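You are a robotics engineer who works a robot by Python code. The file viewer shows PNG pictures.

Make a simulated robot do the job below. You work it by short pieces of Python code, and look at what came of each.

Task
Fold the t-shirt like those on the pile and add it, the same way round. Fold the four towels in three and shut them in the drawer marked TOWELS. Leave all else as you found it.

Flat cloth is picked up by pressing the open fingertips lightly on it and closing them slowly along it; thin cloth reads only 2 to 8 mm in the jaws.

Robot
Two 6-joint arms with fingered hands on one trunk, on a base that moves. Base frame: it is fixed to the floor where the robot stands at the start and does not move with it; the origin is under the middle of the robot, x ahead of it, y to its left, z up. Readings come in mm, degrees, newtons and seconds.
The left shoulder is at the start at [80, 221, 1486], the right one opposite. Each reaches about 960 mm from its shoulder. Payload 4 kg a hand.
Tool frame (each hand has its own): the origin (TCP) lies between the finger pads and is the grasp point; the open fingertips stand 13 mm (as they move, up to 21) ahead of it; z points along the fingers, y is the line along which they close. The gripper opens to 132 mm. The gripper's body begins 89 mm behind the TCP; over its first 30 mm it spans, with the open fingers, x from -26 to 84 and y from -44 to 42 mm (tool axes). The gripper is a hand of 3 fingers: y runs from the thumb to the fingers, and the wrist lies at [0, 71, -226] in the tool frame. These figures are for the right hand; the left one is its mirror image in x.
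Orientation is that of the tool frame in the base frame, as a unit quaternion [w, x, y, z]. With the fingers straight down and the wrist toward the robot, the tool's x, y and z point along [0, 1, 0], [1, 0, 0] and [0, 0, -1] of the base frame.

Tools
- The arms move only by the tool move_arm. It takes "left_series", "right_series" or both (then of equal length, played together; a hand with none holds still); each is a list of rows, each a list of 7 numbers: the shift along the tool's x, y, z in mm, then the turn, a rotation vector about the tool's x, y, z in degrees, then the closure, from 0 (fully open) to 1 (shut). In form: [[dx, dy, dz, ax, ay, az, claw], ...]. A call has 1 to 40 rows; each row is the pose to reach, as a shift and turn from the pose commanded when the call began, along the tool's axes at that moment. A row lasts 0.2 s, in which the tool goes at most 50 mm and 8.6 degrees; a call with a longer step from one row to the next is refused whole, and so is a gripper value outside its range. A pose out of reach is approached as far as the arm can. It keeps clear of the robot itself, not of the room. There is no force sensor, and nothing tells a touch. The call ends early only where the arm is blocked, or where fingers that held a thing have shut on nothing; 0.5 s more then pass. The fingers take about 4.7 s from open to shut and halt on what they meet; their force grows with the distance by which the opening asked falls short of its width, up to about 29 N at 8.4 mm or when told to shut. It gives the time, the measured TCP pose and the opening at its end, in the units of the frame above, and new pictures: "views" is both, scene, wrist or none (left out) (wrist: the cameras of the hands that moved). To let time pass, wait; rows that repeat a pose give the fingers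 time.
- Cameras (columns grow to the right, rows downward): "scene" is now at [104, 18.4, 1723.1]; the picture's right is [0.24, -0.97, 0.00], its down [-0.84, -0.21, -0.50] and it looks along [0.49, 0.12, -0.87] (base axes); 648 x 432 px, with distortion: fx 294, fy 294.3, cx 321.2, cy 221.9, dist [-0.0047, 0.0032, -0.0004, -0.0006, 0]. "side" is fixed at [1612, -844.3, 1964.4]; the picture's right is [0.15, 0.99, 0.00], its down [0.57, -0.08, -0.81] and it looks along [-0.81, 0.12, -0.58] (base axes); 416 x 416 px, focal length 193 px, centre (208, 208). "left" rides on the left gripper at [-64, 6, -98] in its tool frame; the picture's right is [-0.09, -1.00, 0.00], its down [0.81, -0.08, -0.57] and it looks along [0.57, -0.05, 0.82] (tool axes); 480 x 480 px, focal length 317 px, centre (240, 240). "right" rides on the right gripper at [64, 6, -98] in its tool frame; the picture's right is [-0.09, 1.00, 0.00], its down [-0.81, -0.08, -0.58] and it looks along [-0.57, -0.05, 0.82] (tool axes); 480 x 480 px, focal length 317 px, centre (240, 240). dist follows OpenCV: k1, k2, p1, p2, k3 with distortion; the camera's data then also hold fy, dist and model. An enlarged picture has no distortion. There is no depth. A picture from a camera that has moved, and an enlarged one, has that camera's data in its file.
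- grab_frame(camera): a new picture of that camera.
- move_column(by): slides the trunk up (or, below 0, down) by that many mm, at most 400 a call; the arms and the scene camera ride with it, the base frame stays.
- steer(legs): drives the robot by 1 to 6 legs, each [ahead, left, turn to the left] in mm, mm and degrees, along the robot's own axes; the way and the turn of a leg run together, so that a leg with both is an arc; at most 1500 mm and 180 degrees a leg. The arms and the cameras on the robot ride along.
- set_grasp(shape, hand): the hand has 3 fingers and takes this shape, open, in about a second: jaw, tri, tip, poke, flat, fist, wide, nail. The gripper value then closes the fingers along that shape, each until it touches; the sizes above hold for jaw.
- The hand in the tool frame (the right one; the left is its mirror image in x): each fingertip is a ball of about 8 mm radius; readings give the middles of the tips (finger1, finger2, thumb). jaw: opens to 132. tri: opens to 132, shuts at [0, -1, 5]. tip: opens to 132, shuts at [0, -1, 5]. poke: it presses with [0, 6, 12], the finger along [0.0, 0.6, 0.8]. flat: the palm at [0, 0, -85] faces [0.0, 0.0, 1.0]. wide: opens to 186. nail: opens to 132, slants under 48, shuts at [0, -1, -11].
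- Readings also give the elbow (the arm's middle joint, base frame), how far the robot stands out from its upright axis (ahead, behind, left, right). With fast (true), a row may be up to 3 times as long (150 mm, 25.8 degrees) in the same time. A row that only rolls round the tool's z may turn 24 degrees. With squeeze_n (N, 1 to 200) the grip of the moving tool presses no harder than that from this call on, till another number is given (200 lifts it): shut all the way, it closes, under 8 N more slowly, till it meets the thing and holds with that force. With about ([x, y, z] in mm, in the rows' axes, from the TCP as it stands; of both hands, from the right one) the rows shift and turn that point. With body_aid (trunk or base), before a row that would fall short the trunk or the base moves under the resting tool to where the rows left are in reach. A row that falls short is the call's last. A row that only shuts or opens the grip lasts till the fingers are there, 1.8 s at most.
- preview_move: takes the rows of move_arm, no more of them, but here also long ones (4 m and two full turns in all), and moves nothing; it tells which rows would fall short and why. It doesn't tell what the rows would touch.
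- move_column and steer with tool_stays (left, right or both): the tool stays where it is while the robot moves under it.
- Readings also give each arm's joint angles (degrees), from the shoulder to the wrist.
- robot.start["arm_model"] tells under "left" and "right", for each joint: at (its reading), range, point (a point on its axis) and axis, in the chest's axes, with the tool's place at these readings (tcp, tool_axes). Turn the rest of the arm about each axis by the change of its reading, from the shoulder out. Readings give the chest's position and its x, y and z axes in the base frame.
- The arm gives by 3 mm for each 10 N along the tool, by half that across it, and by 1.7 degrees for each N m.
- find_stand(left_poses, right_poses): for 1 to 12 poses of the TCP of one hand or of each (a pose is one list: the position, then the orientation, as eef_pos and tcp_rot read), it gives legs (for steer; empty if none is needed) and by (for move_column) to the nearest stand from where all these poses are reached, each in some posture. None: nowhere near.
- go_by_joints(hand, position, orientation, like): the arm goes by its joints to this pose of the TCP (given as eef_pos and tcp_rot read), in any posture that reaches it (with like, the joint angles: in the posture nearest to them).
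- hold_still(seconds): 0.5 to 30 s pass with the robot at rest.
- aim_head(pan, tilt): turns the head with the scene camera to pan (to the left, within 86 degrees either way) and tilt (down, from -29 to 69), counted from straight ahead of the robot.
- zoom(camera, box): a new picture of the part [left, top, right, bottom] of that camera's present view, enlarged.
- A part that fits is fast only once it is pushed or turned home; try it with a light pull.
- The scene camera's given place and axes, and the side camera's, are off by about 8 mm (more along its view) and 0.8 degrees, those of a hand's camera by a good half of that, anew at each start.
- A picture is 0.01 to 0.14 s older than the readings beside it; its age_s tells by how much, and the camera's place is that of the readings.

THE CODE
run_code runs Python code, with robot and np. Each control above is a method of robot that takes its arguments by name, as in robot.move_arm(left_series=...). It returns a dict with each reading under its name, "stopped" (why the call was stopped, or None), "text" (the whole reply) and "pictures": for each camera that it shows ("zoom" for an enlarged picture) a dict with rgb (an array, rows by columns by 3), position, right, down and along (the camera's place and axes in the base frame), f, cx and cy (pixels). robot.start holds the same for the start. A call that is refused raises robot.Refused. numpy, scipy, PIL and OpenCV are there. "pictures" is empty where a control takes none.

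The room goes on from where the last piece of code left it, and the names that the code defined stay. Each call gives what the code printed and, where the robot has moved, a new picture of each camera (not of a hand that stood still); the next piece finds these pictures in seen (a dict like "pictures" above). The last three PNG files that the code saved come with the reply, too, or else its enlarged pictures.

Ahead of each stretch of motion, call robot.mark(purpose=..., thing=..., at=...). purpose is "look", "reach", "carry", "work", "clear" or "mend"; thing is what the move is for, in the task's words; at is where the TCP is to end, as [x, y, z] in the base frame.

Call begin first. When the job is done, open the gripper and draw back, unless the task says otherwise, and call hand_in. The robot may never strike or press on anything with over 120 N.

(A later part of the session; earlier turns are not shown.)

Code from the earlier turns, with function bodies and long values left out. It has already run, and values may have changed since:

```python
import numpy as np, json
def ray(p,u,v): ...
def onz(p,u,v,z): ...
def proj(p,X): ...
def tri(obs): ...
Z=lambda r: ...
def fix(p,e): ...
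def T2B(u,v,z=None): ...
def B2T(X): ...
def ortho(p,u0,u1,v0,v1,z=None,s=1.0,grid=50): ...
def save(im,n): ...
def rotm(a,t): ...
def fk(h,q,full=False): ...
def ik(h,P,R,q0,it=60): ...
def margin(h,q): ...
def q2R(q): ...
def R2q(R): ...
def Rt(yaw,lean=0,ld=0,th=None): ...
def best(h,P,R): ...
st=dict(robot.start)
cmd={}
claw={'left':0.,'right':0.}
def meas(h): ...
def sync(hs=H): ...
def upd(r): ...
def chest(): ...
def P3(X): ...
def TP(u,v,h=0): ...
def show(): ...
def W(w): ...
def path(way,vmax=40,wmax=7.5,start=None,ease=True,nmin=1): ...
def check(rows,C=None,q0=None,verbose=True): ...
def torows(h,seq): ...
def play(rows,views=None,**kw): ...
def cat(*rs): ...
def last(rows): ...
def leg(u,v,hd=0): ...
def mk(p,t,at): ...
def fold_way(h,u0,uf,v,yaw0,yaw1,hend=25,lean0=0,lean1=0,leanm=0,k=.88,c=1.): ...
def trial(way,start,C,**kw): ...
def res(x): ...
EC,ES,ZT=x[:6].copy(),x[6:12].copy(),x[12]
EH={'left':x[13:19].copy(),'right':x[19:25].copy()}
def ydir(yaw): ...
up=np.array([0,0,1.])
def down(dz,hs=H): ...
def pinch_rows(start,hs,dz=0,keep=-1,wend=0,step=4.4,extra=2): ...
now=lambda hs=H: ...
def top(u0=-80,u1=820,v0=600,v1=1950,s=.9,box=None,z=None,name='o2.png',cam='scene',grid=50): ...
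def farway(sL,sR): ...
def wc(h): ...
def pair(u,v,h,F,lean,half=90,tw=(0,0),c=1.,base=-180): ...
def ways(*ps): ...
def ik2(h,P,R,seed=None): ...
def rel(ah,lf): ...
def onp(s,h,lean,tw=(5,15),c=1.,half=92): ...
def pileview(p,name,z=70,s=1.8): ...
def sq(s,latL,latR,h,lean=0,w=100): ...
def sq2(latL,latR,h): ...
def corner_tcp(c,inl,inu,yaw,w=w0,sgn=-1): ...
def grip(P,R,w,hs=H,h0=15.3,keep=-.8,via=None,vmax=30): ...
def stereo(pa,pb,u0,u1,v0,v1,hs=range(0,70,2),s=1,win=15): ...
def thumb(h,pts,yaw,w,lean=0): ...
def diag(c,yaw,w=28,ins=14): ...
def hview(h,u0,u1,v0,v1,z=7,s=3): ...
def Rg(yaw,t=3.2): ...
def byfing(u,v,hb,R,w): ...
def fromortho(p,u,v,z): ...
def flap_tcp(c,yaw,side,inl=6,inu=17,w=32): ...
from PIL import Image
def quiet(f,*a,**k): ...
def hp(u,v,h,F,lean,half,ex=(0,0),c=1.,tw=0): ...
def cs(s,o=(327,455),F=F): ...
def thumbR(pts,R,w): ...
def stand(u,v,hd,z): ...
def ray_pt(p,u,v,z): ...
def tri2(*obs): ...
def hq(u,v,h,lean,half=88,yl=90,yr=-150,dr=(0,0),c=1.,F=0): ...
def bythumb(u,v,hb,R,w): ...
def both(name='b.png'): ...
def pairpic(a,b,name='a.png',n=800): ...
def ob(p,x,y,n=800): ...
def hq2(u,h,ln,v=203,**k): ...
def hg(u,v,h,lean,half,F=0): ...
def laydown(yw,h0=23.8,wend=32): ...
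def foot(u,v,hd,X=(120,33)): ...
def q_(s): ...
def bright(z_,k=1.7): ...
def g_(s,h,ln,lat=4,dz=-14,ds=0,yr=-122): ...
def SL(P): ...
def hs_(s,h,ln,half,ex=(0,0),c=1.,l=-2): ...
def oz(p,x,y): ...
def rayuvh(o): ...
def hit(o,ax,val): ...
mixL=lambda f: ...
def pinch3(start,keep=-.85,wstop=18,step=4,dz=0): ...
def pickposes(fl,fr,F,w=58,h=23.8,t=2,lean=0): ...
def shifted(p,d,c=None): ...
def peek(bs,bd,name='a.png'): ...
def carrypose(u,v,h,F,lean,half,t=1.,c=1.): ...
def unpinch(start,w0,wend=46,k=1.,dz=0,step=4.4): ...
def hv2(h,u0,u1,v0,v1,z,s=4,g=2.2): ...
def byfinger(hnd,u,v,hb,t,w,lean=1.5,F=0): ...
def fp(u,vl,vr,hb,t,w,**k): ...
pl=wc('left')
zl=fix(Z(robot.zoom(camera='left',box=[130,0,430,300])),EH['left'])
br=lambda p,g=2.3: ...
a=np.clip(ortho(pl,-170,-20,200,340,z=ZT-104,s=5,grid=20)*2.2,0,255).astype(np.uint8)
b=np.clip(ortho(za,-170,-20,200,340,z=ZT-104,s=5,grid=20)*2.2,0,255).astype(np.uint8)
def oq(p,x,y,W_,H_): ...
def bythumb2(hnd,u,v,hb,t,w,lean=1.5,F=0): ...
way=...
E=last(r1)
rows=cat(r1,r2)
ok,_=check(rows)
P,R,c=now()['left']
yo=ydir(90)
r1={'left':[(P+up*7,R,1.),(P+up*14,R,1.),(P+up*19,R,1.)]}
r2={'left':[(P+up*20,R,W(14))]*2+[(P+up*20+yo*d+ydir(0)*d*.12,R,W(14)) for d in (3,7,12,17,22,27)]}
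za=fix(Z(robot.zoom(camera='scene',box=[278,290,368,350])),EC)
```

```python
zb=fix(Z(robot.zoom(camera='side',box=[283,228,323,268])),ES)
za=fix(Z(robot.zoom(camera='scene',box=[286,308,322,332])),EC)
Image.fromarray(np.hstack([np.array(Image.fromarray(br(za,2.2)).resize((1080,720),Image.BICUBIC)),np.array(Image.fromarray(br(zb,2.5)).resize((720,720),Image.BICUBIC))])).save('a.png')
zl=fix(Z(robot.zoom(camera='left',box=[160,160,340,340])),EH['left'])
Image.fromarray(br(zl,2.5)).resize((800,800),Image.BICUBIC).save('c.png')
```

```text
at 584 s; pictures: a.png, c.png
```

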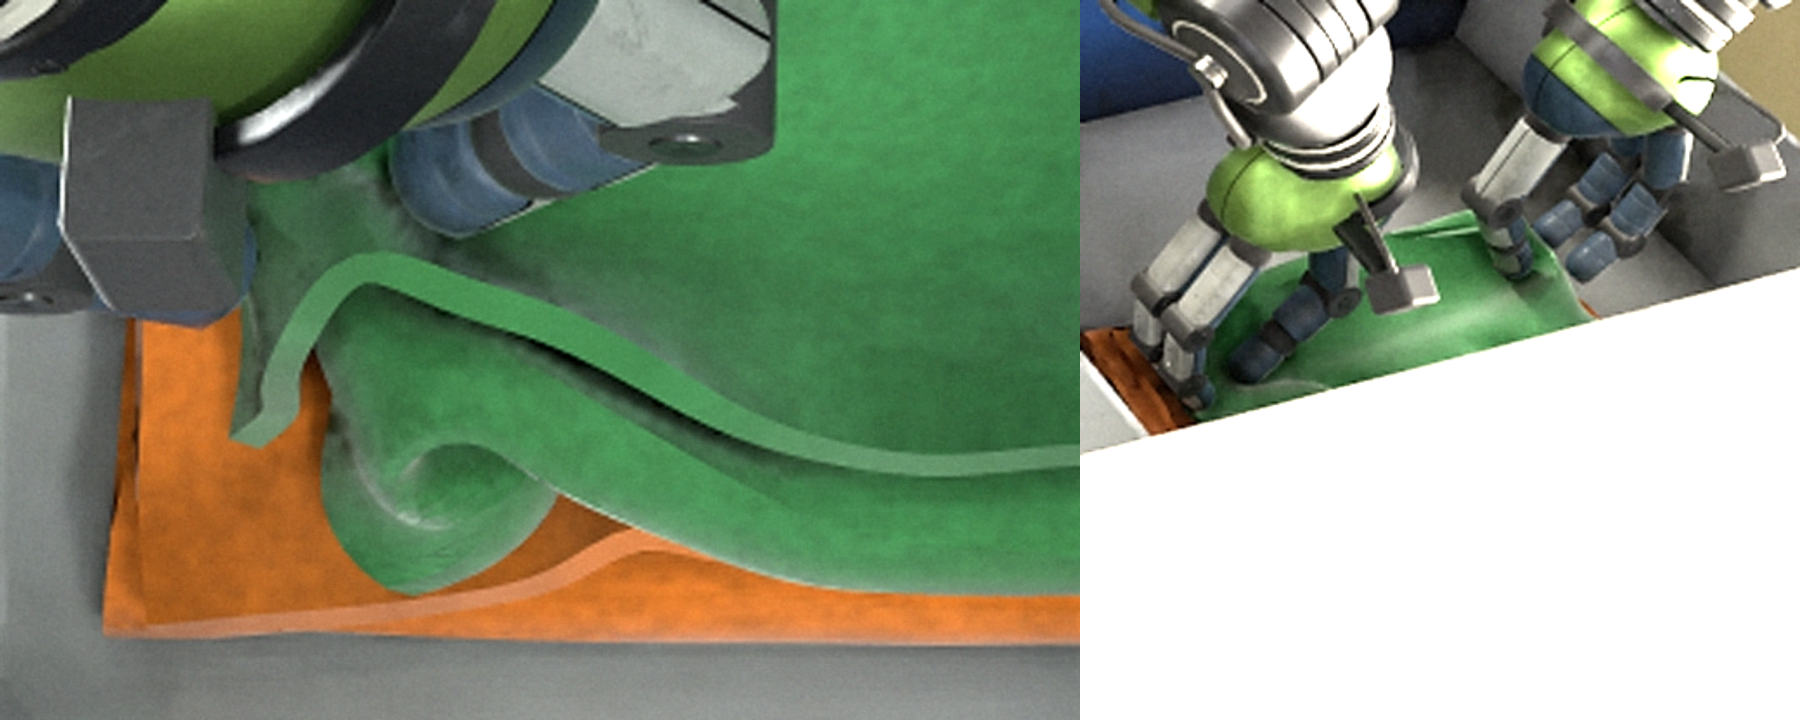

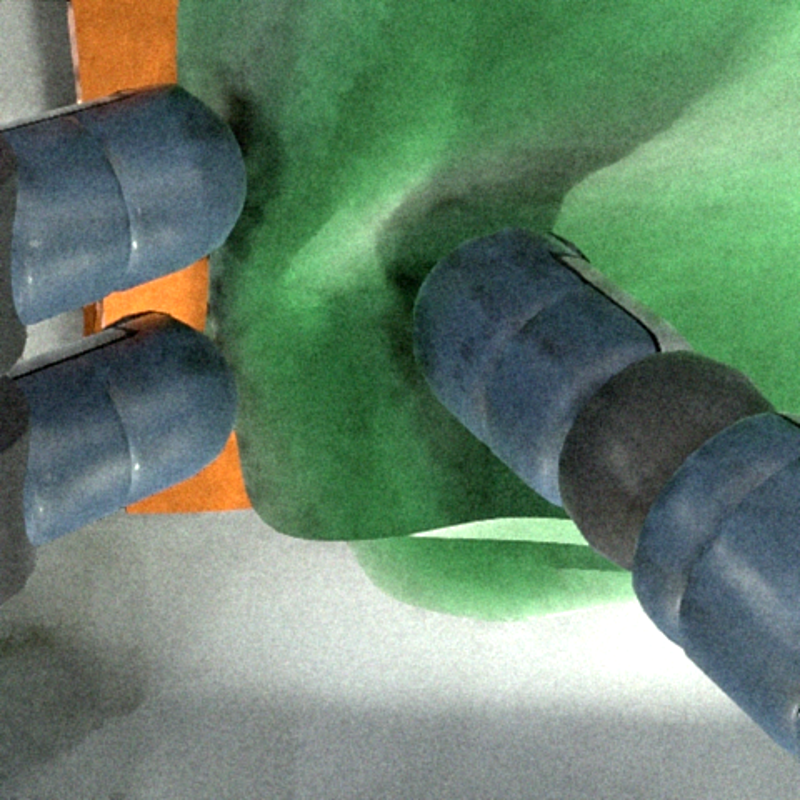

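```python
RW=(TP(-130,600,70),Rt(-75,8,0),W(26))
Nr=now()['right']
way={'left':[byfinger('left',-101,223,-82,-2,28),byfinger('left',-101,222,-84,-2,52),byfinger('left',-101,222,-100,-2,59),byfinger('left',-101,222,-114,-2,59)]}
r1=path(way,vmax=14)
E=last(r1);E['right']=Nr
r2=pinch3(E,keep=-.6,wstop=19)
L=r1['left']+r2['left']
rows={'left':L}
ok,_=check(rows)
if ok:
    mk('mend','green towel',L[-1][0])
    play(rows,squeeze_n=200);show()
    both('c.png')
    za=fix(Z(robot.zoom(camera='scene',box=[278,290,368,350])),EC);Image.fromarray(br(za)).resize((1296,864),Image.BICUBIC).save('a.png')
```

```text
left n 27 bad [] margin 35 dq 3 elbow h 199 end q [-16, -13, 0, 95, 42, -72, 96]
left uvh [-101.6  270.4 -108. ] err [-0.6  0.8 -0.3] w 18.4 tips [[-12.0, 12.2, 2.3], [12.7, 11.9, 3.0], [0.3, -13.1, 1.1]] q [-16, -13, 0, 95, 42, -72, 96]
right uvh [ -95.3  430.7 -104.6] err [0.9 0.4 1.1] w 20.9 tips [[12.3, 17.6, 5.0], [-11.8, 16.8, 4.7], [0.4, -19.5, 3.7]] q [-18, -12, 0, 97, 29, -75, 103]
robot uv [-461.  332.] hd -0.2 chest 1370.3 t 589.7
at 590 s; pictures: scene, left, side, c.png, a.png
```

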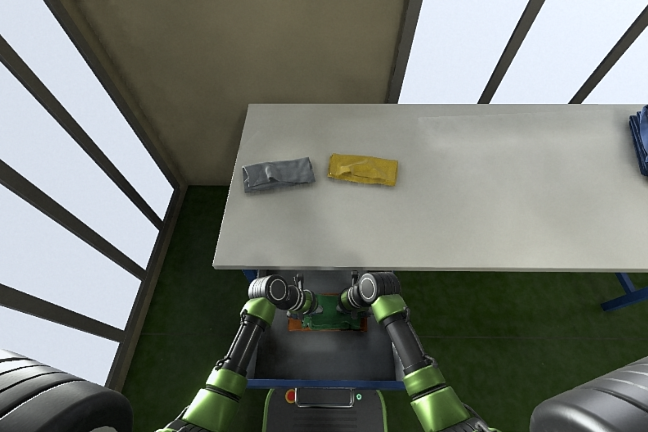

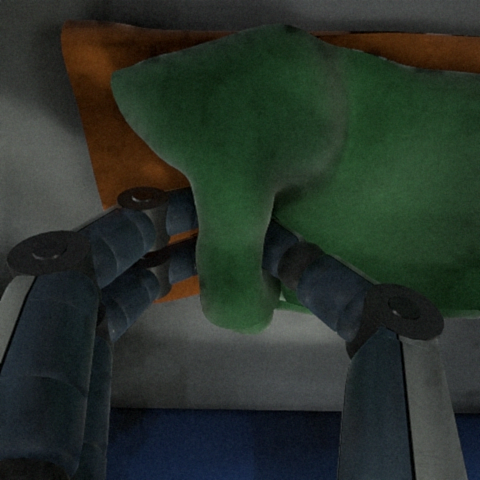

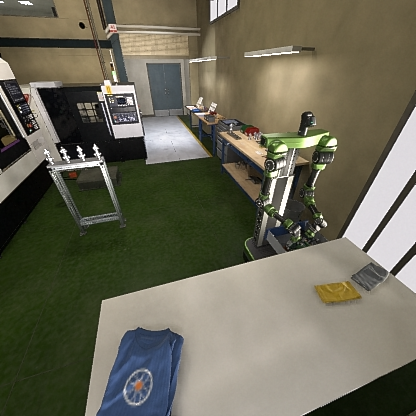

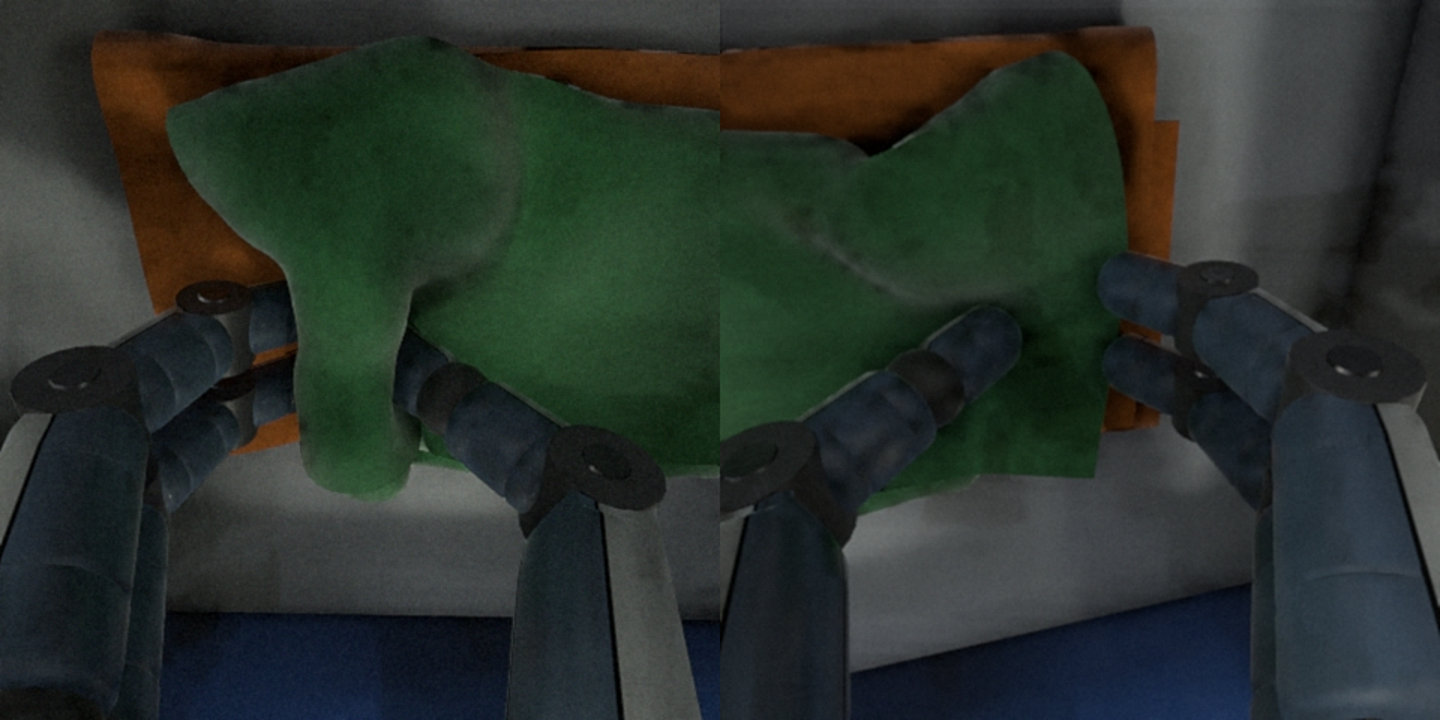

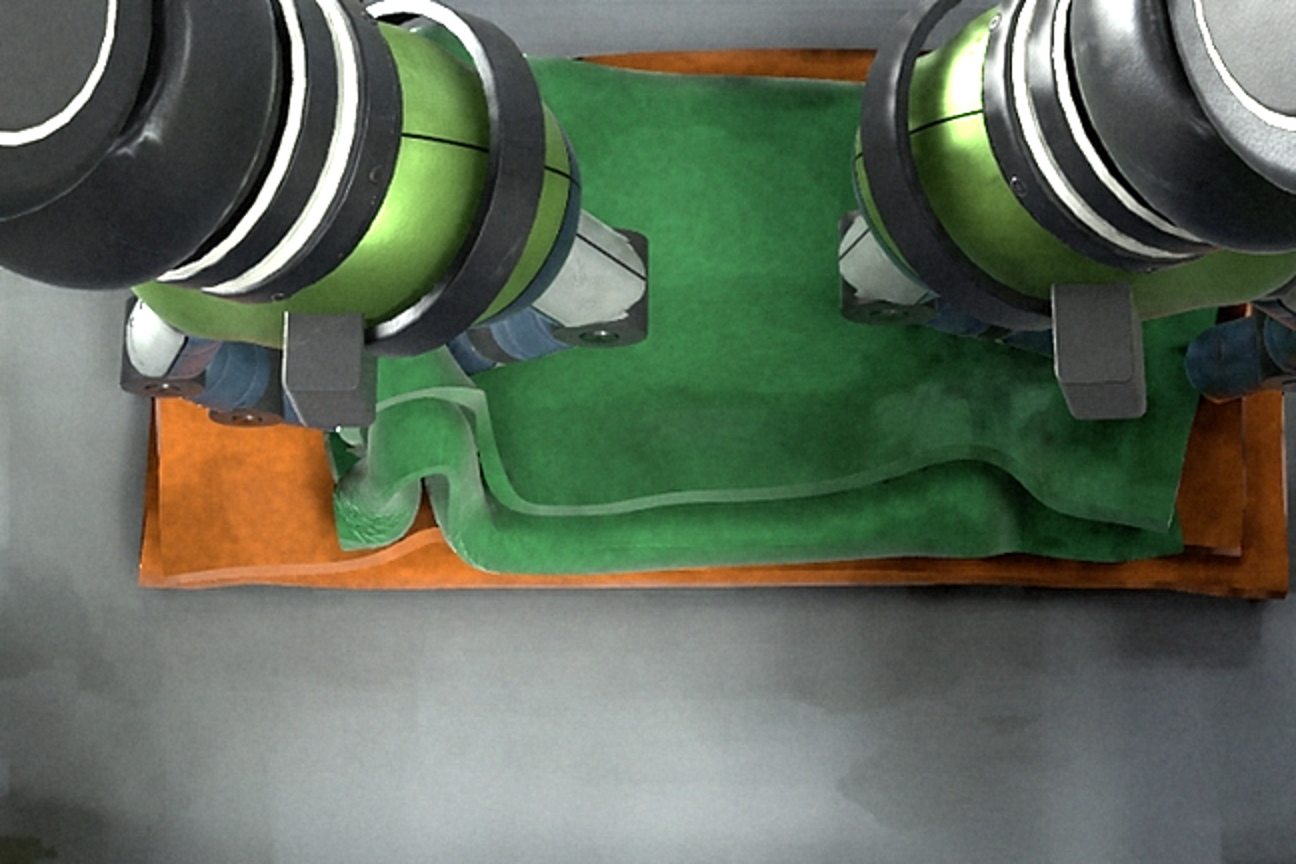

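```python
def pose(u,v,h,yaw,lean=0,t=0,c=1.,F=0): return (TP(u,v,h),rotm(np.cross([0,0,-1.],ydir(F)),np.radians(lean))@Rg(yaw,t),c)
wayL=[pose(-101,271,-100,90,1.5,-2),pose(-101,300,-58,90,3,0),pose(-101,368,5,90,5,0),pose(-101,420,55,90,7,0),pose(-110,410,88,88,8,0),pose(-170,290,95,50,10,0),pose(-230,190,90,0,12,0)]
wayR=[pose(-98,436,-80,-90,2,8,W(32)),pose(-108,500,10,-90,6,2,W(50)),pose(-125,570,55,-90,10,0,W(66)),pose(-135,600,60,-90,14,0,W(82)),pose(-140,600,55,-90,16,0,W(92)),pose(-140,500,20,-90,22,0,W(112)),pose(-120,400,-40,-90,26,0,W(130))]
rows=path({'left':wayL,'right':wayR},vmax=34)
ok,res=check(rows)
lay=[pose(-265,190,62,0,12,0),pose(-255,190,20,0,10,0),pose(-190,190,-50,0,8,0),pose(-122,190,-112,0,3,0)]
r=path({'left':lay},start={'left':rows['left'][-1]});check(r,q0=res)
push=[pose(-95,343,-112,-90,26,0,W(130)),pose(-32,343,-112,-90,30,0,W(130))]
r=path({'right':push},start={'right':rows['right'][-1]});check(r,q0=res)
for ru in (-530,-570):
    C=stand(ru,333,0,1370);print(ru)
    trial({'left':lay},{'left':wayL[-1]},C);trial({'right':push},{'right':wayR[-1]},C)
```

```text
left n 26 bad [(18, 5), (19, 33), (20, 63), (21, 91), (22, 118), (23, 140), (24, 153), (25, 157)] margin 0 dq 10 elbow h 196 end q [-21, -26, 0, 145, 17, -115, 32]
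right n 26 bad [] margin 2 dq 8 elbow h 199 end q [-27, -29, 0, 115, 33, -50, 94]
arm-arm 148
left n 9 bad [(0, 134), (1, 89), (2, 67), (3, 53), (4, 46), (5, 39), (6, 32), (7, 25), (8, 21)] margin 0 dq 9 elbow h 196 end q [-13, -6, 0, 89, 9, -115, 15]
right n 6 bad [] margin 35 dq 8 elbow h 199 end q [-31, -13, 0, 89, 36, -38, 88]
-530
 start left [ -15.  -15.    0.  140.   15. -115.   26.] 199 elbow [  21.  235. -372.]
left n 9 bad [(0, 181), (1, 139), (2, 106), (3, 84), (4, 68), (5, 52), (6, 38), (7, 24), (8, 18)] margin 0 dq 11 elbow h 197 end q [-11, 4, 0, 78, 8, -115, 13]
 start right [-20. -20.   0. 109.  36. -57.  89.] 0 elbow [ -10. -253. -365.]
right n 6 bad [] margin 41 dq 8 elbow h 196 end q [-25, -4, 0, 81, 40, -42, 82]
-570
 start left [ -13.   -8.    0.  136.   14. -115.   24.] 211 elbow [  60.  224. -376.]
left n 9 bad [(0, 196), (1, 157), (2, 121), (3, 94), (4, 74), (5, 53), (6, 35), (7, 18), (8, 9)] margin 0 dq 12 elbow h 197 end q [-10, 10, 0, 70, 7, -115, 11]
 start right [-17. -14.   0. 104.  37. -59.  87.] 0 elbow [  24. -238. -373.]
right n 6 bad [] margin 46 dq 8 elbow h 196 end q [-22, 2, 0, 74, 42, -43, 78]
at 590 s; pictures: none, as the robot has not moved
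```

```python
def reach(hnd,p,C):
    c,Rc=C;q,e=ik2(hnd,Rc.T@(p[0]-c),Rc.T@p[1]);return (round(e),round(margin(hnd,q)),int(q[5]),int(q[6]))
for ru in (-461,-510):
  for cz in (1370,1430,1480,1530):
    C=stand(ru,332,0,cz)
    print(ru,cz,[reach('left',p,C) for p in (pose(-250,190,80,0,35),pose(-250,190,20,0,28),pose(-190,190,-50,0,18),pose(-120,190,-115,0,0),pose(-80,190,-115,0,0))],'push',reach('right',pose(-32,343,-112,-90,30),C))
print('yaw180')
for ru,rv in ((-461,332),(-560,332),(-560,230)):
    C=stand(ru,rv,0,1370)
    print(ru,rv,[reach('left',p,C) for p in (pose(-30,190,70,180,0),pose(-100,190,-20,180,0),pose(-180,190,-115,180,0),pose(-215,190,-115,180,0))])
```

```text
-461 1370 [(0, 1, -102, 52), (0, 11, -102, 42), (0, 4, -110, 23), (32, 0, -115, 15), (30, 0, -115, 13)] push (0, 53, -37, 88)
-461 1430 [(0, 11, -92, 51), (0, 22, -93, 40), (0, 14, -101, 22), (0, 5, -110, 13), (0, 6, -109, 11)] push (0, 57, -29, 75)
-461 1480 [(0, 20, -85, 51), (0, 27, -86, 39), (0, 21, -93, 21), (0, 15, -99, 11), (0, 18, -97, 10)] push (0, 57, -23, 56)
-461 1530 [(0, 24, -78, 50), (0, 30, -78, 38), (0, 30, -85, 20), (0, 29, -84, 9), (10, 26, -84, 8)] push (0, 33, -21, 19)
-510 1370 [(0, 4, -108, 35), (0, 7, -108, 30), (0, 1, -113, 19), (29, 0, -115, 13), (21, 0, -115, 11)] push (0, 59, -40, 83)
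-510 1430 [(0, 14, -98, 35), (0, 17, -98, 29), (0, 11, -104, 18), (0, 6, -108, 11), (0, 9, -106, 10)] push (0, 64, -32, 70)
-510 1480 [(0, 22, -90, 35), (0, 24, -90, 28), (0, 19, -95, 17), (0, 18, -96, 9), (0, 23, -89, 7)] push (0, 49, -26, 51)
-510 1530 [(0, 30, -82, 34), (0, 32, -83, 28), (0, 28, -87, 16), (14, 26, -85, 8), (32, 27, -86, 7)] push (5, 18, -24, 8)
yaw180
-461 332 [(0, 7, -74, -165), (0, 16, -57, -155), (0, 34, -42, -133), (0, 30, -45, -122)]
-560 332 [(0, 3, -73, -168), (0, 8, -59, -163), (0, 19, -43, -152), (0, 24, -42, -147)]
-560 230 [(0, 16, -74, -155), (0, 26, -63, -146), (0, 42, -52, -129), (0, 48, -53, -124)]
at 590 s; pictures: none, as the robot has not moved
```

```python
wayL=[pose(-101,271,-102,90,1.5,-2),pose(-101,285,-72,90,2,-1),pose(-101,330,-25,90,4,0),pose(-101,385,22,90,6,0),pose(-102,420,58,90,8,0),pose(-106,418,88,88,9,0)]
wayR=[pose(-98,434,-78,-90,2,8,W(34)),pose(-104,470,-20,-90,5,4,W(46)),pose(-112,525,30,-90,8,0,W(58)),pose(-120,570,50,-90,12,0,W(70)),pose(-126,590,52,-90,15,0,W(80)),pose(-130,594,50,-90,17,0,W(88))]
rows=path({'left':wayL,'right':wayR},vmax=30)
ok,res=check(rows)
print([P3(a[0]).round(0).tolist() for a in rows['right']])
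if ok:
    mk('mend','green towel',TP(-120,190,-115))
    play(rows);show()
    za,zb=peek([270,250,420,350],[275,205,335,265])
```

```text
left n 14 bad [] margin 28 dq 5 elbow h 197 end q [-43, -4, 0, 119, 24, -82, 132]
right n 14 bad [] margin 6 dq 7 elbow h 198 end q [30, -25, 0, 129, 45, -108, 67]
arm-arm 147
[[-97.0, 431.0, -100.0], [-98.0, 433.0, -86.0], [-99.0, 439.0, -64.0], [-102.0, 456.0, -38.0], [-105.0, 475.0, -14.0], [-108.0, 497.0, 8.0], [-111.0, 519.0, 26.0], [-114.0, 539.0, 38.0], [-118.0, 558.0, 47.0], [-121.0, 573.0, 50.0], [-124.0, 586.0, 52.0], [-127.0, 592.0, 52.0], [-129.0, 594.0, 51.0], [-130.0, 594.0, 50.0]]
left uvh [-106.3  418.1   87.3] err [-0.3 -0.2 -0.7] w 18.4 tips [[-12.0, 12.2, 2.3], [12.7, 11.9, 3.0], [-0.3, -12.4, 1.5]] q [-44, -4, 0, 120, 24, -82, 133]
right uvh [-127.   592.6   51.2] err [2.8 1.8 1.2] w 88.2 tips [[11.9, 52.6, 6.2], [-11.5, 52.1, 5.1], [-0.3, -53.5, 4.7]] q [29, -24, 0, 129, 45, -109, 69]
robot uv [-461.  332.] hd -0.2 chest 1370.3 t 593.2
at 593 s; pictures: scene, right, left, side, a.png
```

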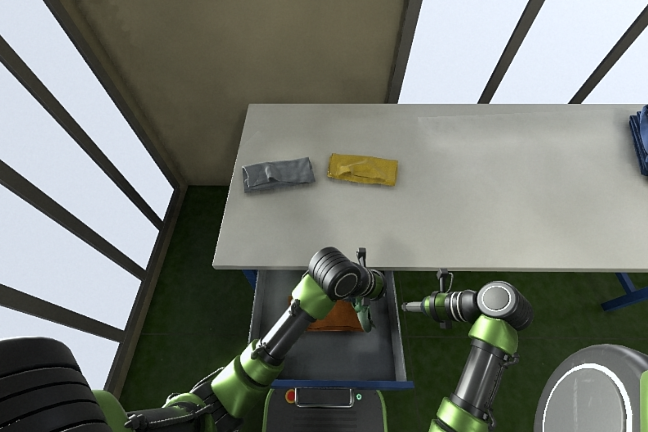

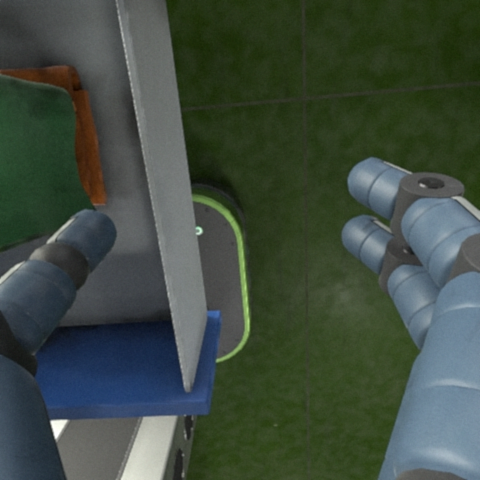

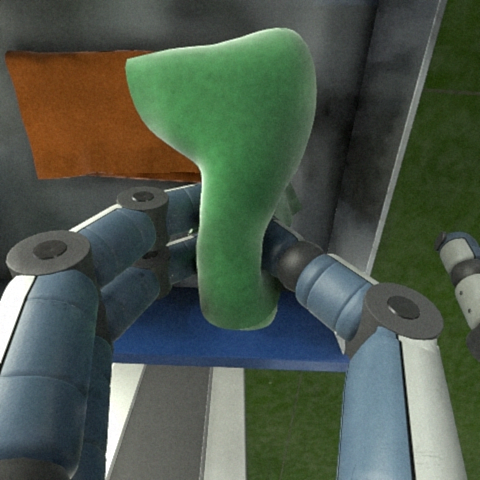

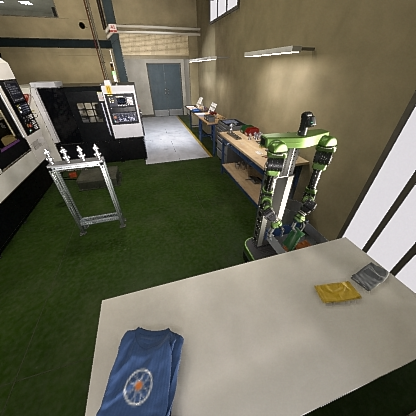

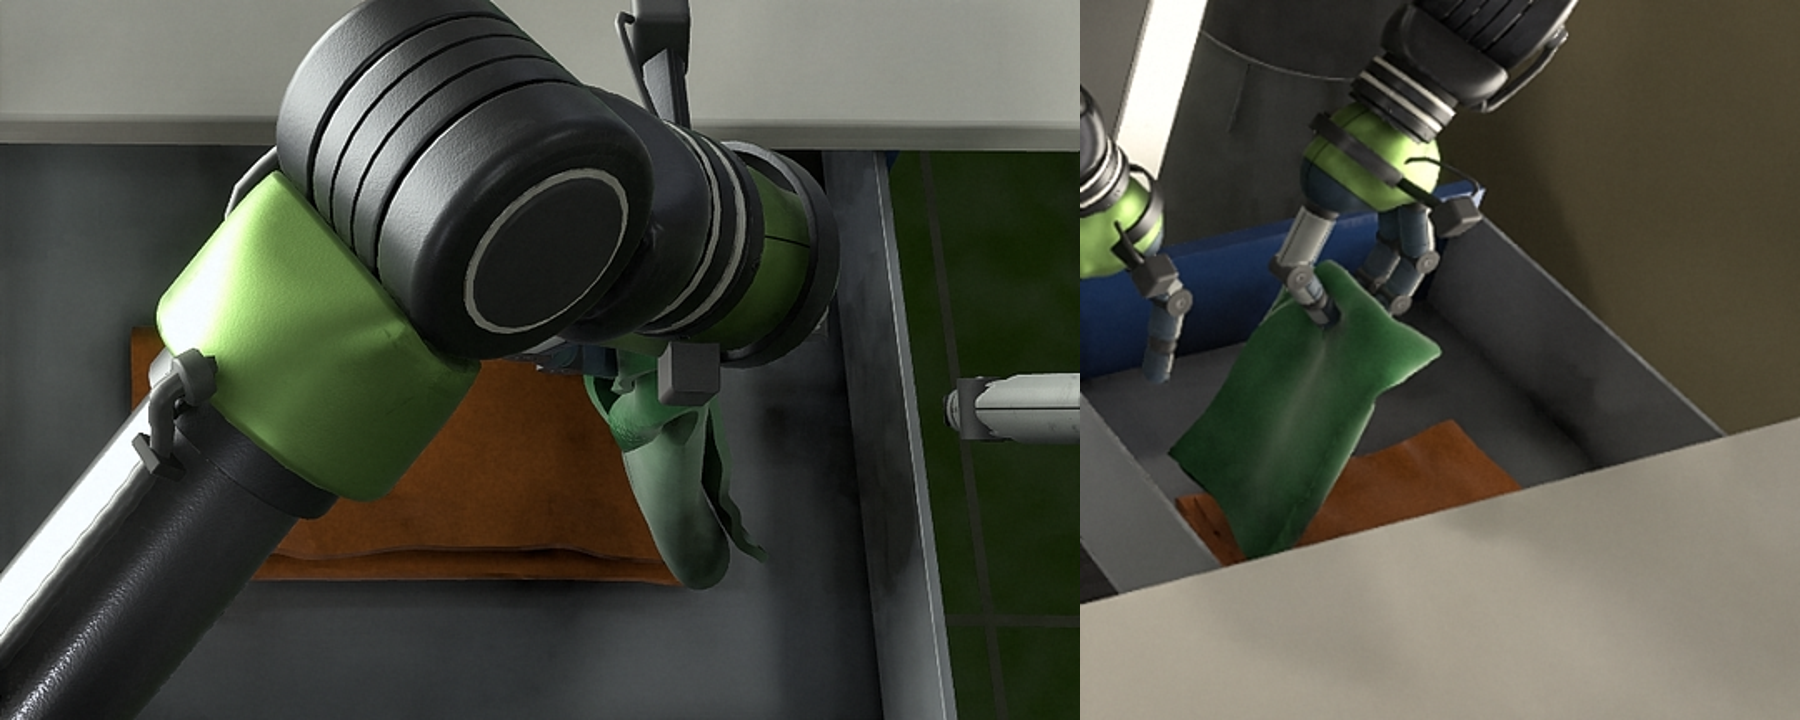

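```python
print('flap corner',tri2(oq(za,767,558,1080,720),oq(zb,90,455,720,720)))
mk('mend','green towel',cmd['left'][0])
upd(robot.move_column(by=110,tool_stays='both'));show();sync()
```

```text
flap corner (array([-152. ,  482.9,  -79. ]), [0.4, 0.4])
left uvh [-106.5  418.1   86.7] err [-0.5 -0.2 -1.3] w 18.4 tips [[-12.0, 12.2, 2.3], [12.7, 11.9, 3.0], [-0.3, -12.4, 1.5]] q [-44, -4, 0, 120, 24, -82, 133]
right uvh [-127.   592.6   51.3] err [2.8 1.8 1.3] w 88.2 tips [[11.9, 52.6, 6.2], [-11.5, 52.1, 5.1], [-0.3, -53.5, 4.7]] q [29, -24, 0, 129, 45, -109, 69]
robot uv [-461.  332.] hd -0.2 chest 1370.3 t 593.6
at 594 s; pictures: scene, side
```

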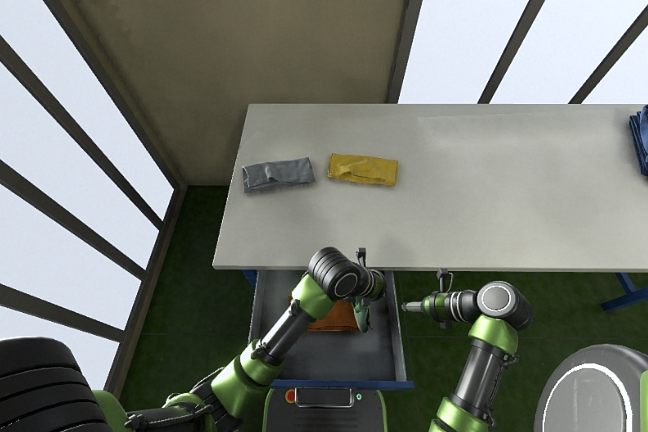

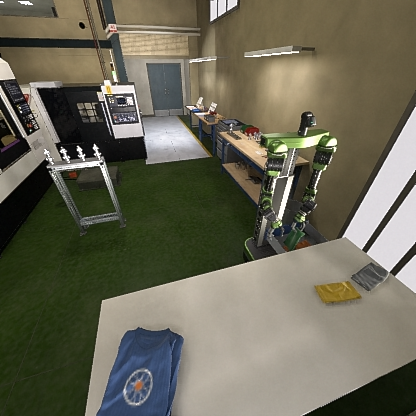

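```python
print(st['text'][:900])
```

```text
clock: 593.6
left_eef_pos: [559.1, 29.5, 884.0]
left_tcp_rot: [0.077, -0.06, 0.995, 0.007]
left_gripper_width: 18.4
left_shape: jaw
left_fingertips: [[-12.0, 12.2, 2.3], [12.7, 11.9, 3.0], [-0.3, -12.4, 1.5]]
left_joint angles: [-43.9, -3.9, 0.0, 119.6, 23.5, -82.2, 132.6]
left_elbow: [249.0, 281.0, 994.0]
right_eef_pos: [565.7, -146.1, 848.6]
right_tcp_rot: [-0.013, 0.988, 0.077, 0.134]
right_gripper_width: 88.2
right_shape: jaw
right_fingertips: [[11.9, 52.6, 6.2], [-11.5, 52.1, 5.1], [-0.3, -53.5, 4.7]]
right_joint angles: [29.1, -23.6, 0.0, 129.1, 44.6, -109.2, 69.0]
right_elbow: [198.0, -108.0, 1012.0]
right hand out of reach, approached as far as the arm can: row 1
trunk travel left (down, up): [-623.0, 217.0]
robot x, y, heading: [195.5, 59.8, 8.7]
stands out: [430.0, 290.0, 320.0, 390.0]
chest position: [195.0, 57.8, 1370.3]
chest axes: [[0.9884, 0.1517, -0.001], [-0.1517, 0.9884
at 594 s; pictures: none, as the robot has not moved
```

```python
def widepush(u,v,hb,lean,w=126):
    a=np.array([-12,(w+16)/2,5.]);b=np.array([0,-(w+18)/2,4.])
    R=Rg(-90,0);d=R@(a-b);d/=np.linalg.norm(d);t=ydir(-90);ax=np.cross(d,t)
    R=rotm(ax/np.linalg.norm(ax),np.arcsin(np.linalg.norm(ax)))@R
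    R=rotm(np.cross([0,0,-1.],ydir(0)),np.radians(lean))@R
    return (TP(u,v,hb)-R@((a+b)/2),R,W(w))
wayL=[pose(-125,340,112,86,12,0),pose(-150,230,138,75,20,0),pose(-170,170,142,62,27,0),pose(-175,160,142,58,29,0),pose(-175,160,142,58,29,0)]
wayR=[widepush(-135,520,45,19,100),widepush(-135,420,15,22,114),widepush(-133,355,-45,24,126),widepush(-132,343,-100,25),widepush(-132,343,-124.5,25)]
r1=path({'left':wayL,'right':wayR},vmax=34)
r2=path({'right':[widepush(-92,355,-124.5,31)]},start=last(r1),vmax=10);r2['left']=[r1['left'][-1]]*len(r2['right'])
rows=cat(r1,r2);ok,res=check(rows)
print([P3(a[0]).round(0).tolist() for a in rows['right']])
r3=path({'right':[widepush(-56,366,-124.5,38),widepush(-20,376,-124.5,45)]},start=last(r2),vmax=14);check(r3,q0=res)
print([(P3(P+R@np.array([84,6,-89])).round(0).tolist()) for P,R,c in r3['right']])
```

```text
left n 20 bad [(7, 10), (8, 23), (9, 29), (10, 33), (11, 34), (12, 34), (13, 34), (14, 34), (15, 34), (16, 34), (17, 34), (18, 34)] margin 0 dq 12 elbow h 197 end q [6, -37, 0, 147, 36, -109, 57]
right n 20 bad [] margin 8 dq 9 elbow h 207 end q [-36, -20, 0, 94, 33, -35, 89]
arm-arm 178
[[-128.0, 584.0, 51.0], [-129.0, 561.0, 51.0], [-130.0, 533.0, 51.0], [-131.0, 504.0, 50.0], [-131.0, 475.0, 44.0], [-131.0, 446.0, 33.0], [-131.0, 419.0, 21.0], [-131.0, 391.0, 3.0], [-130.0, 365.0, -21.0], [-129.0, 351.0, -49.0], [-129.0, 344.0, -82.0], [-128.0, 343.0, -107.0], [-128.0, 343.0, -118.0], [-126.0, 344.0, -118.0], [-120.0, 345.0, -118.0], [-113.0, 348.0, -118.0], [-105.0, 350.0, -118.0], [-97.0, 352.0, -118.0], [-92.0, 354.0, -118.0], [-89.0, 355.0, -118.0]]
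right n 8 bad [] margin 46 dq 5 elbow h 202 end q [-28, -16, 0, 86, 49, -26, 60]
[[-61.0, 354.0, 2.0], [-56.0, 357.0, 3.0], [-49.0, 361.0, 4.0], [-43.0, 364.0, 5.0], [-36.0, 368.0, 5.0], [-30.0, 371.0, 5.0], [-24.0, 373.0, 5.0], [-22.0, 374.0, 5.0]]
at 594 s; pictures: none, as the robot has not moved
```

```python
for (u,v,h,yw,ln) in ((-120,170,135,80,16),(-110,170,135,75,18),(-120,190,100,70,16),(-130,190,90,65,18),(-110,190,90,70,14)):
    wayL=[pose(-108,350,h*.5+45,86,11,0),pose(-112,260,h,yw+6,ln-2,0),pose(u,v+8,h,yw+1,ln,0),pose(u,v,h,yw,ln,0),pose(u,v,h,yw,ln,0)]
    r1=path({'left':wayL,'right':wayR},vmax=34)
    r2=path({'right':[widepush(-92,355,-124.5,31)]},start=last(r1),vmax=10);r2['left']=[r1['left'][-1]]*len(r2['right'])
    print(u,v,h,yw,ln);check(cat(r1,r2))
```

```text
-120 170 135 80 16
left n 20 bad [] margin 5 dq 8 elbow h 197 end q [4, -21, 0, 142, 43, -110, 90]
right n 20 bad [] margin 8 dq 10 elbow h 207 end q [-36, -20, 0, 94, 33, -35, 89]
arm-arm 169
-110 170 135 75 18
left n 20 bad [] margin 3 dq 9 elbow h 197 end q [3, -19, 0, 141, 42, -112, 86]
right n 20 bad [] margin 8 dq 10 elbow h 207 end q [-36, -20, 0, 94, 33, -35, 89]
arm-arm 169
-120 190 100 70 16
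left n 20 bad [] margin 6 dq 7 elbow h 197 end q [-2, -21, 0, 137, 40, -109, 83]
right n 20 bad [] margin 8 dq 10 elbow h 207 end q [-36, -20, 0, 94, 33, -35, 89]
arm-arm 166
-130 190 90 65 18
left n 20 bad [] margin 7 dq 8 elbow h 197 end q [-3, -24, 0, 137, 38, -108, 76]
right n 20 bad [] margin 8 dq 10 elbow h 207 end q [-36, -20, 0, 94, 33, -35, 89]
arm-arm 164
-110 190 90 70 14
left n 20 bad [] margin 5 dq 6 elbow h 197 end q [-2, -18, 0, 133, 40, -110, 83]
right n 20 bad [] margin 8 dq 10 elbow h 207 end q [-36, -20, 0, 94, 33, -35, 89]
arm-arm 165
at 594 s; pictures: none, as the robot has not moved
```

```python
u,v,h,yw,ln=-120,152,135,80,16
wayL=[pose(-108,345,h*.5+45,86,11,0),pose(-112,250,h,yw+6,ln-2,0),pose(u,v+8,h,yw+1,ln,0),pose(u,v,h,yw,ln,0),pose(u,v,h,yw,ln,0)]
r1=path({'left':wayL,'right':wayR},vmax=32)
r2=path({'right':[widepush(-92,355,-124.5,31)]},start=last(r1),vmax=10);r2['left']=[r1['left'][-1]]*len(r2['right'])
rows=cat(r1,r2);ok,_=check(rows)
if ok:
    mk('work','orange towel',widepush(-20,376,-124.5,45)[0])
    play(rows);show()
    za,zb=peek([255,250,405,350],[275,200,340,265])
```

```text
left n 21 bad [] margin 2 dq 9 elbow h 197 end q [9, -20, 0, 142, 44, -113, 87]
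right n 21 bad [] margin 7 dq 9 elbow h 207 end q [-36, -20, 0, 94, 33, -35, 89]
arm-arm 177
left uvh [-106.7  409.8   90.3] err [  52.8 -252.6  -44.7] w 18.4 tips [[-12.0, 12.2, 2.3], [12.7, 11.9, 3.0], [-0.3, -12.4, 1.5]] q [-43, -5, 0, 121, 24, -83, 132]
right uvh [-127.1  592.5   51.3] err [  -0.9 -240.5  168.8] w 89.6 tips [[11.9, 52.6, 6.2], [-11.5, 52.1, 5.1], [-0.2, -54.2, 4.3]] q [29, -24, 0, 129, 45, -109, 69]
robot uv [-461.  332.] hd -0.2 chest 1370.3 t 594.4
at 594 s; pictures: scene, left, side, a.png
```

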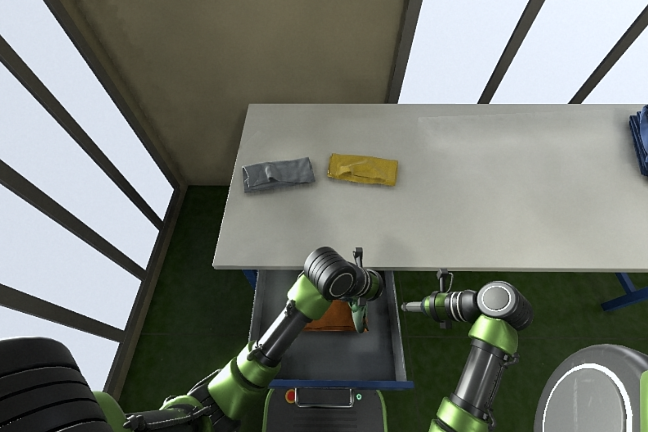

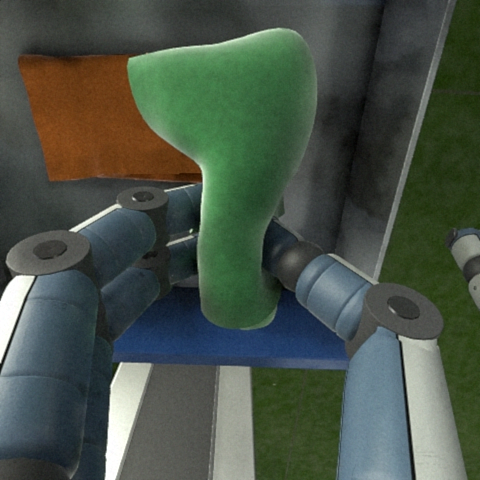

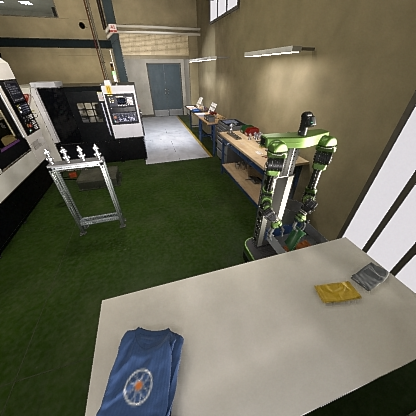

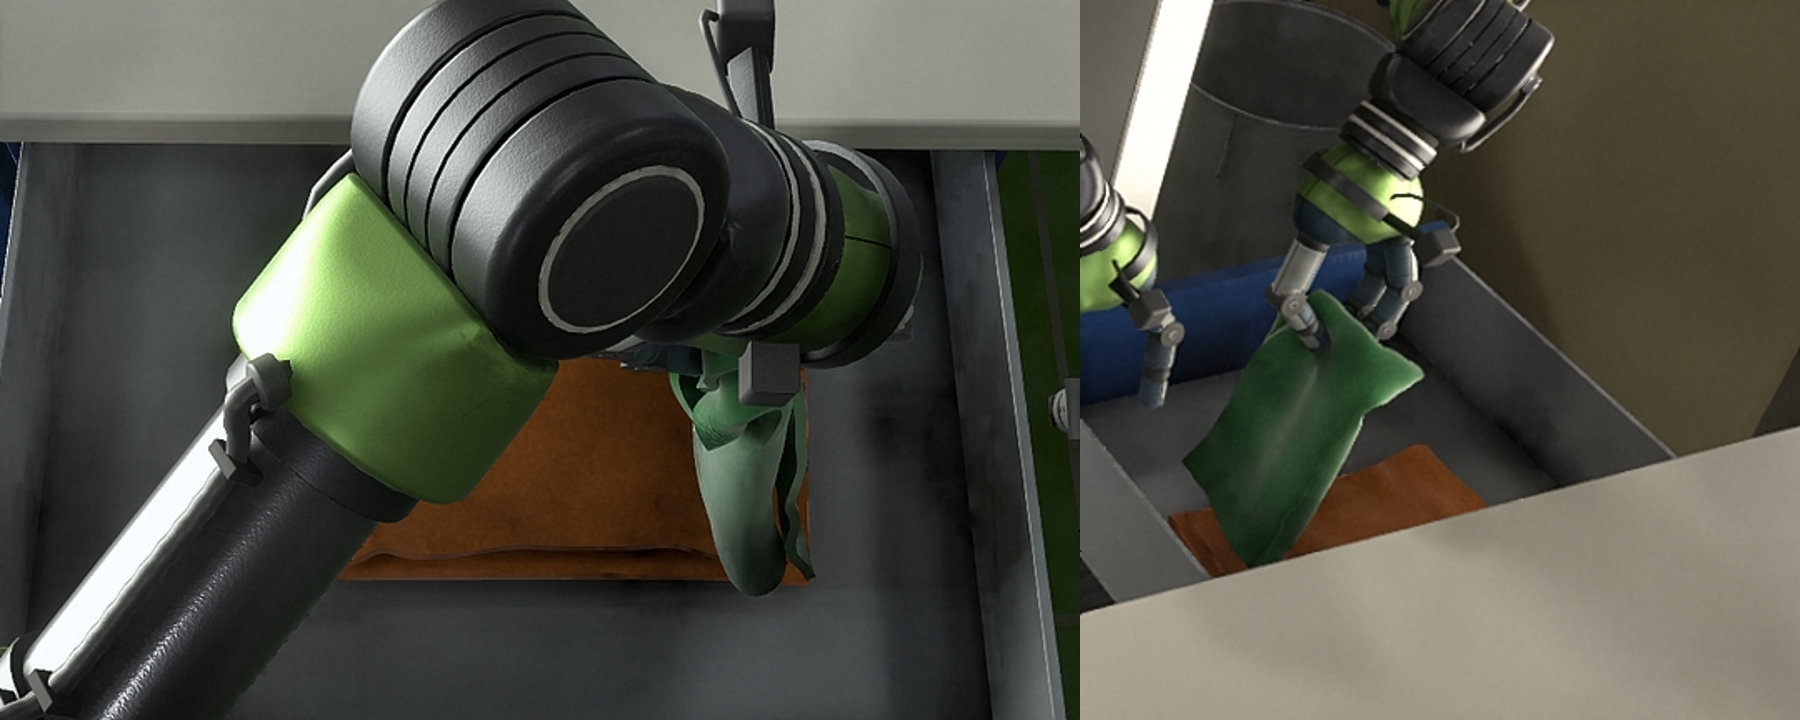

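```python
print([l for l in st['text'].split('\n') if 'reach' in l or 'short' in l])
sync();claw['right']=W(89);claw['left']=1.
def pv(rows):
    r=robot.preview_move(**{h+'_series':torows(h,rows[h]) for h in rows});return r['text']
P,R,c=now()['right']
for d in (ydir(0)*20,ydir(90)*20,-up*20,ydir(45)*25,ydir(0)*15-up*15):
    print(P3(P+d).round(0),pv({'right':[(P+d,R,c)]})[:400])
```

```text
["right hand out of reach, approached as far as the arm can: row 1 (row 1: the arm would meet the robot's body; short by 9.0 mm and 1.0 degrees)"]
[-107.  593.   51.] every row is in reach
right fingertips at the last pose, as now bent (base frame): [[606.0, -192.0, 846.0], [583.0, -196.0, 841.0], [578.0, -89.0, 845.0]]
[-127.  573.   51.] right hand would fall short: row 1 (row 1: the arm would meet the robot's body; short by 20.0 mm and 0.0 degrees; the last pose is in reach with the trunk moved by -50.0 mm; with body_aid the robot looks for a place from which the rows are in reach)
right fingertips at the last pose, as now bent (base frame): [[583.0, -175.0, 846.0], [560.0, -179.0, 840.0], [555.0, -73.0, 845.0]]
[-127.  593.   31.] right hand would fall short: row 1 (row 1: the arm would meet the robot's body; short by 20.0 mm and 0.0 degrees; the last pose is in reach with the trunk moved by -50.0 mm; with body_aid the robot looks for a place from which the rows are in reach)
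right fingertips at the last pose, as now bent (base frame): [[587.0, -195.0, 826.0], [564.0, -199.0, 821.0], [558.0, -92.0, 825.0]]
[-109.  575.   51.] every row is in reach
right fingertips at the last pose, as now bent (base frame): [[601.0, -175.0, 846.0], [578.0, -179.0, 841.0], [573.0, -72.0, 845.0]]
[-112.  593.   36.] every row is in reach
right fingertips at the last pose, as now bent (base frame): [[601.0, -193.0, 831.0], [578.0, -197.0, 826.0], [573.0, -90.0, 830.0]]
at 596 s; pictures: scene, side
```

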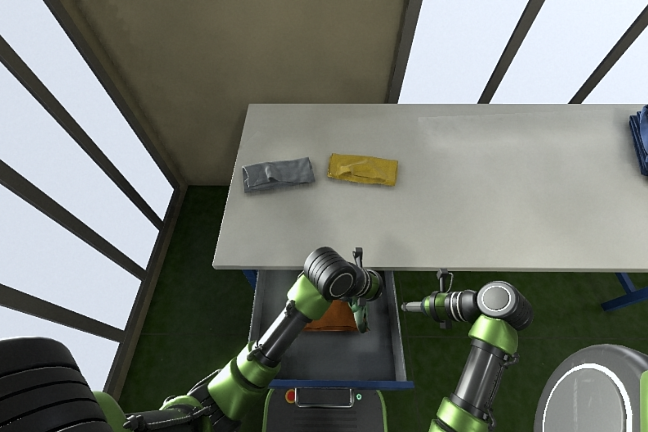

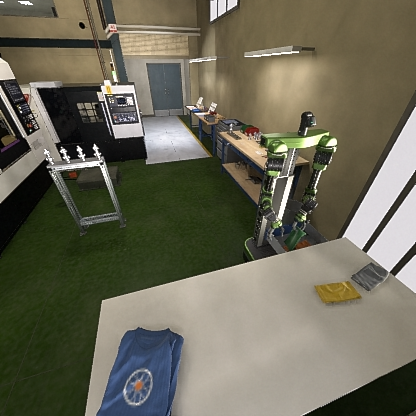

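```python
wayR=[widepush(-100,535,48,17,100),widepush(-105,425,15,20,114),widepush(-128,355,-45,23,126),widepush(-132,343,-100,25),widepush(-132,343,-124.5,25)]
wayL=[pose(-104,335,h*.5+45,86,11,0),pose(-106,250,h,yw+6,ln-2,0),pose(-110,v+14,h,yw+1,ln,0),pose(-110,v+6,h,yw,ln,0),pose(-110,v+6,h,yw,ln,0)]
r1=path({'left':wayL,'right':wayR},vmax=32)
r2=path({'right':[widepush(-92,355,-124.5,31)]},start=last(r1),vmax=10);r2['left']=[r1['left'][-1]]*len(r2['right'])
rows=cat(r1,r2);ok,_=check(rows)
r3=path({'right':[widepush(-56,366,-124.5,38),widepush(-20,376,-124.5,45)]},start=last(r2),vmax=14);r3['left']=[r1['left'][-1]]*len(r3['right'])
print(pv(cat(rows,r3))[:700])
```

```text
left n 21 bad [] margin 3 dq 8 elbow h 197 end q [7, -19, 0, 141, 44, -112, 89]
right n 21 bad [] margin 7 dq 8 elbow h 208 end q [-36, -20, 0, 94, 33, -35, 89]
arm-arm 178
every row is in reach
left fingertips at the last pose, as now bent (base frame): [[527.0, 298.0, 934.0], [504.0, 299.0, 927.0], [514.0, 274.0, 931.0]]
right fingertips at the last pose, as now bent (base frame): [[663.0, 36.0, 688.0], [646.0, 31.0, 671.0], [632.0, 137.0, 673.0]]
at 596 s; pictures: scene, side
```

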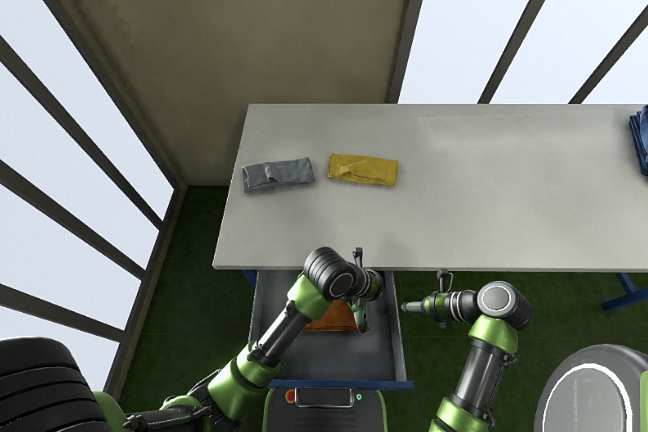

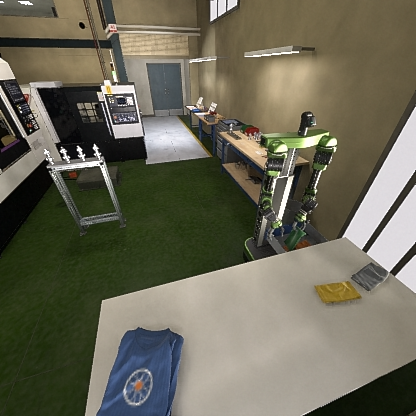

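```python
_play0=play
def play(rows,views=None,**kw):
    r=_play0(rows,views,**kw)
    bad=[l for l in r['text'].split('\n') if 'out of reach' in l]
    if bad: print('SHORT',bad);sync(rows)
    return r
mk('work','orange towel',widepush(-20,376,-124.5,45)[0])
play(rows);show()
za,zb=peek([255,250,405,350],[275,200,340,265])
```

```text
left uvh [-111.8  157.4  135.6] err [-1.9  0.3  0.6] w 18.4 tips [[-12.0, 12.2, 2.3], [12.7, 11.9, 3.0], [-0.3, -12.4, 1.5]] q [6, -20, 0, 142, 44, -112, 89]
right uvh [ -88.5  355.  -117.3] err [0.7 0.1 0.2] w 125.6 tips [[11.5, 71.1, 6.4], [-11.4, 70.6, 4.5], [-0.3, -71.7, 4.7]] q [-36, -20, 0, 95, 33, -35, 89]
robot uv [-461.  332.] hd -0.2 chest 1370.3 t 600.7
at 601 s; pictures: scene, right, left, side, a.png
```

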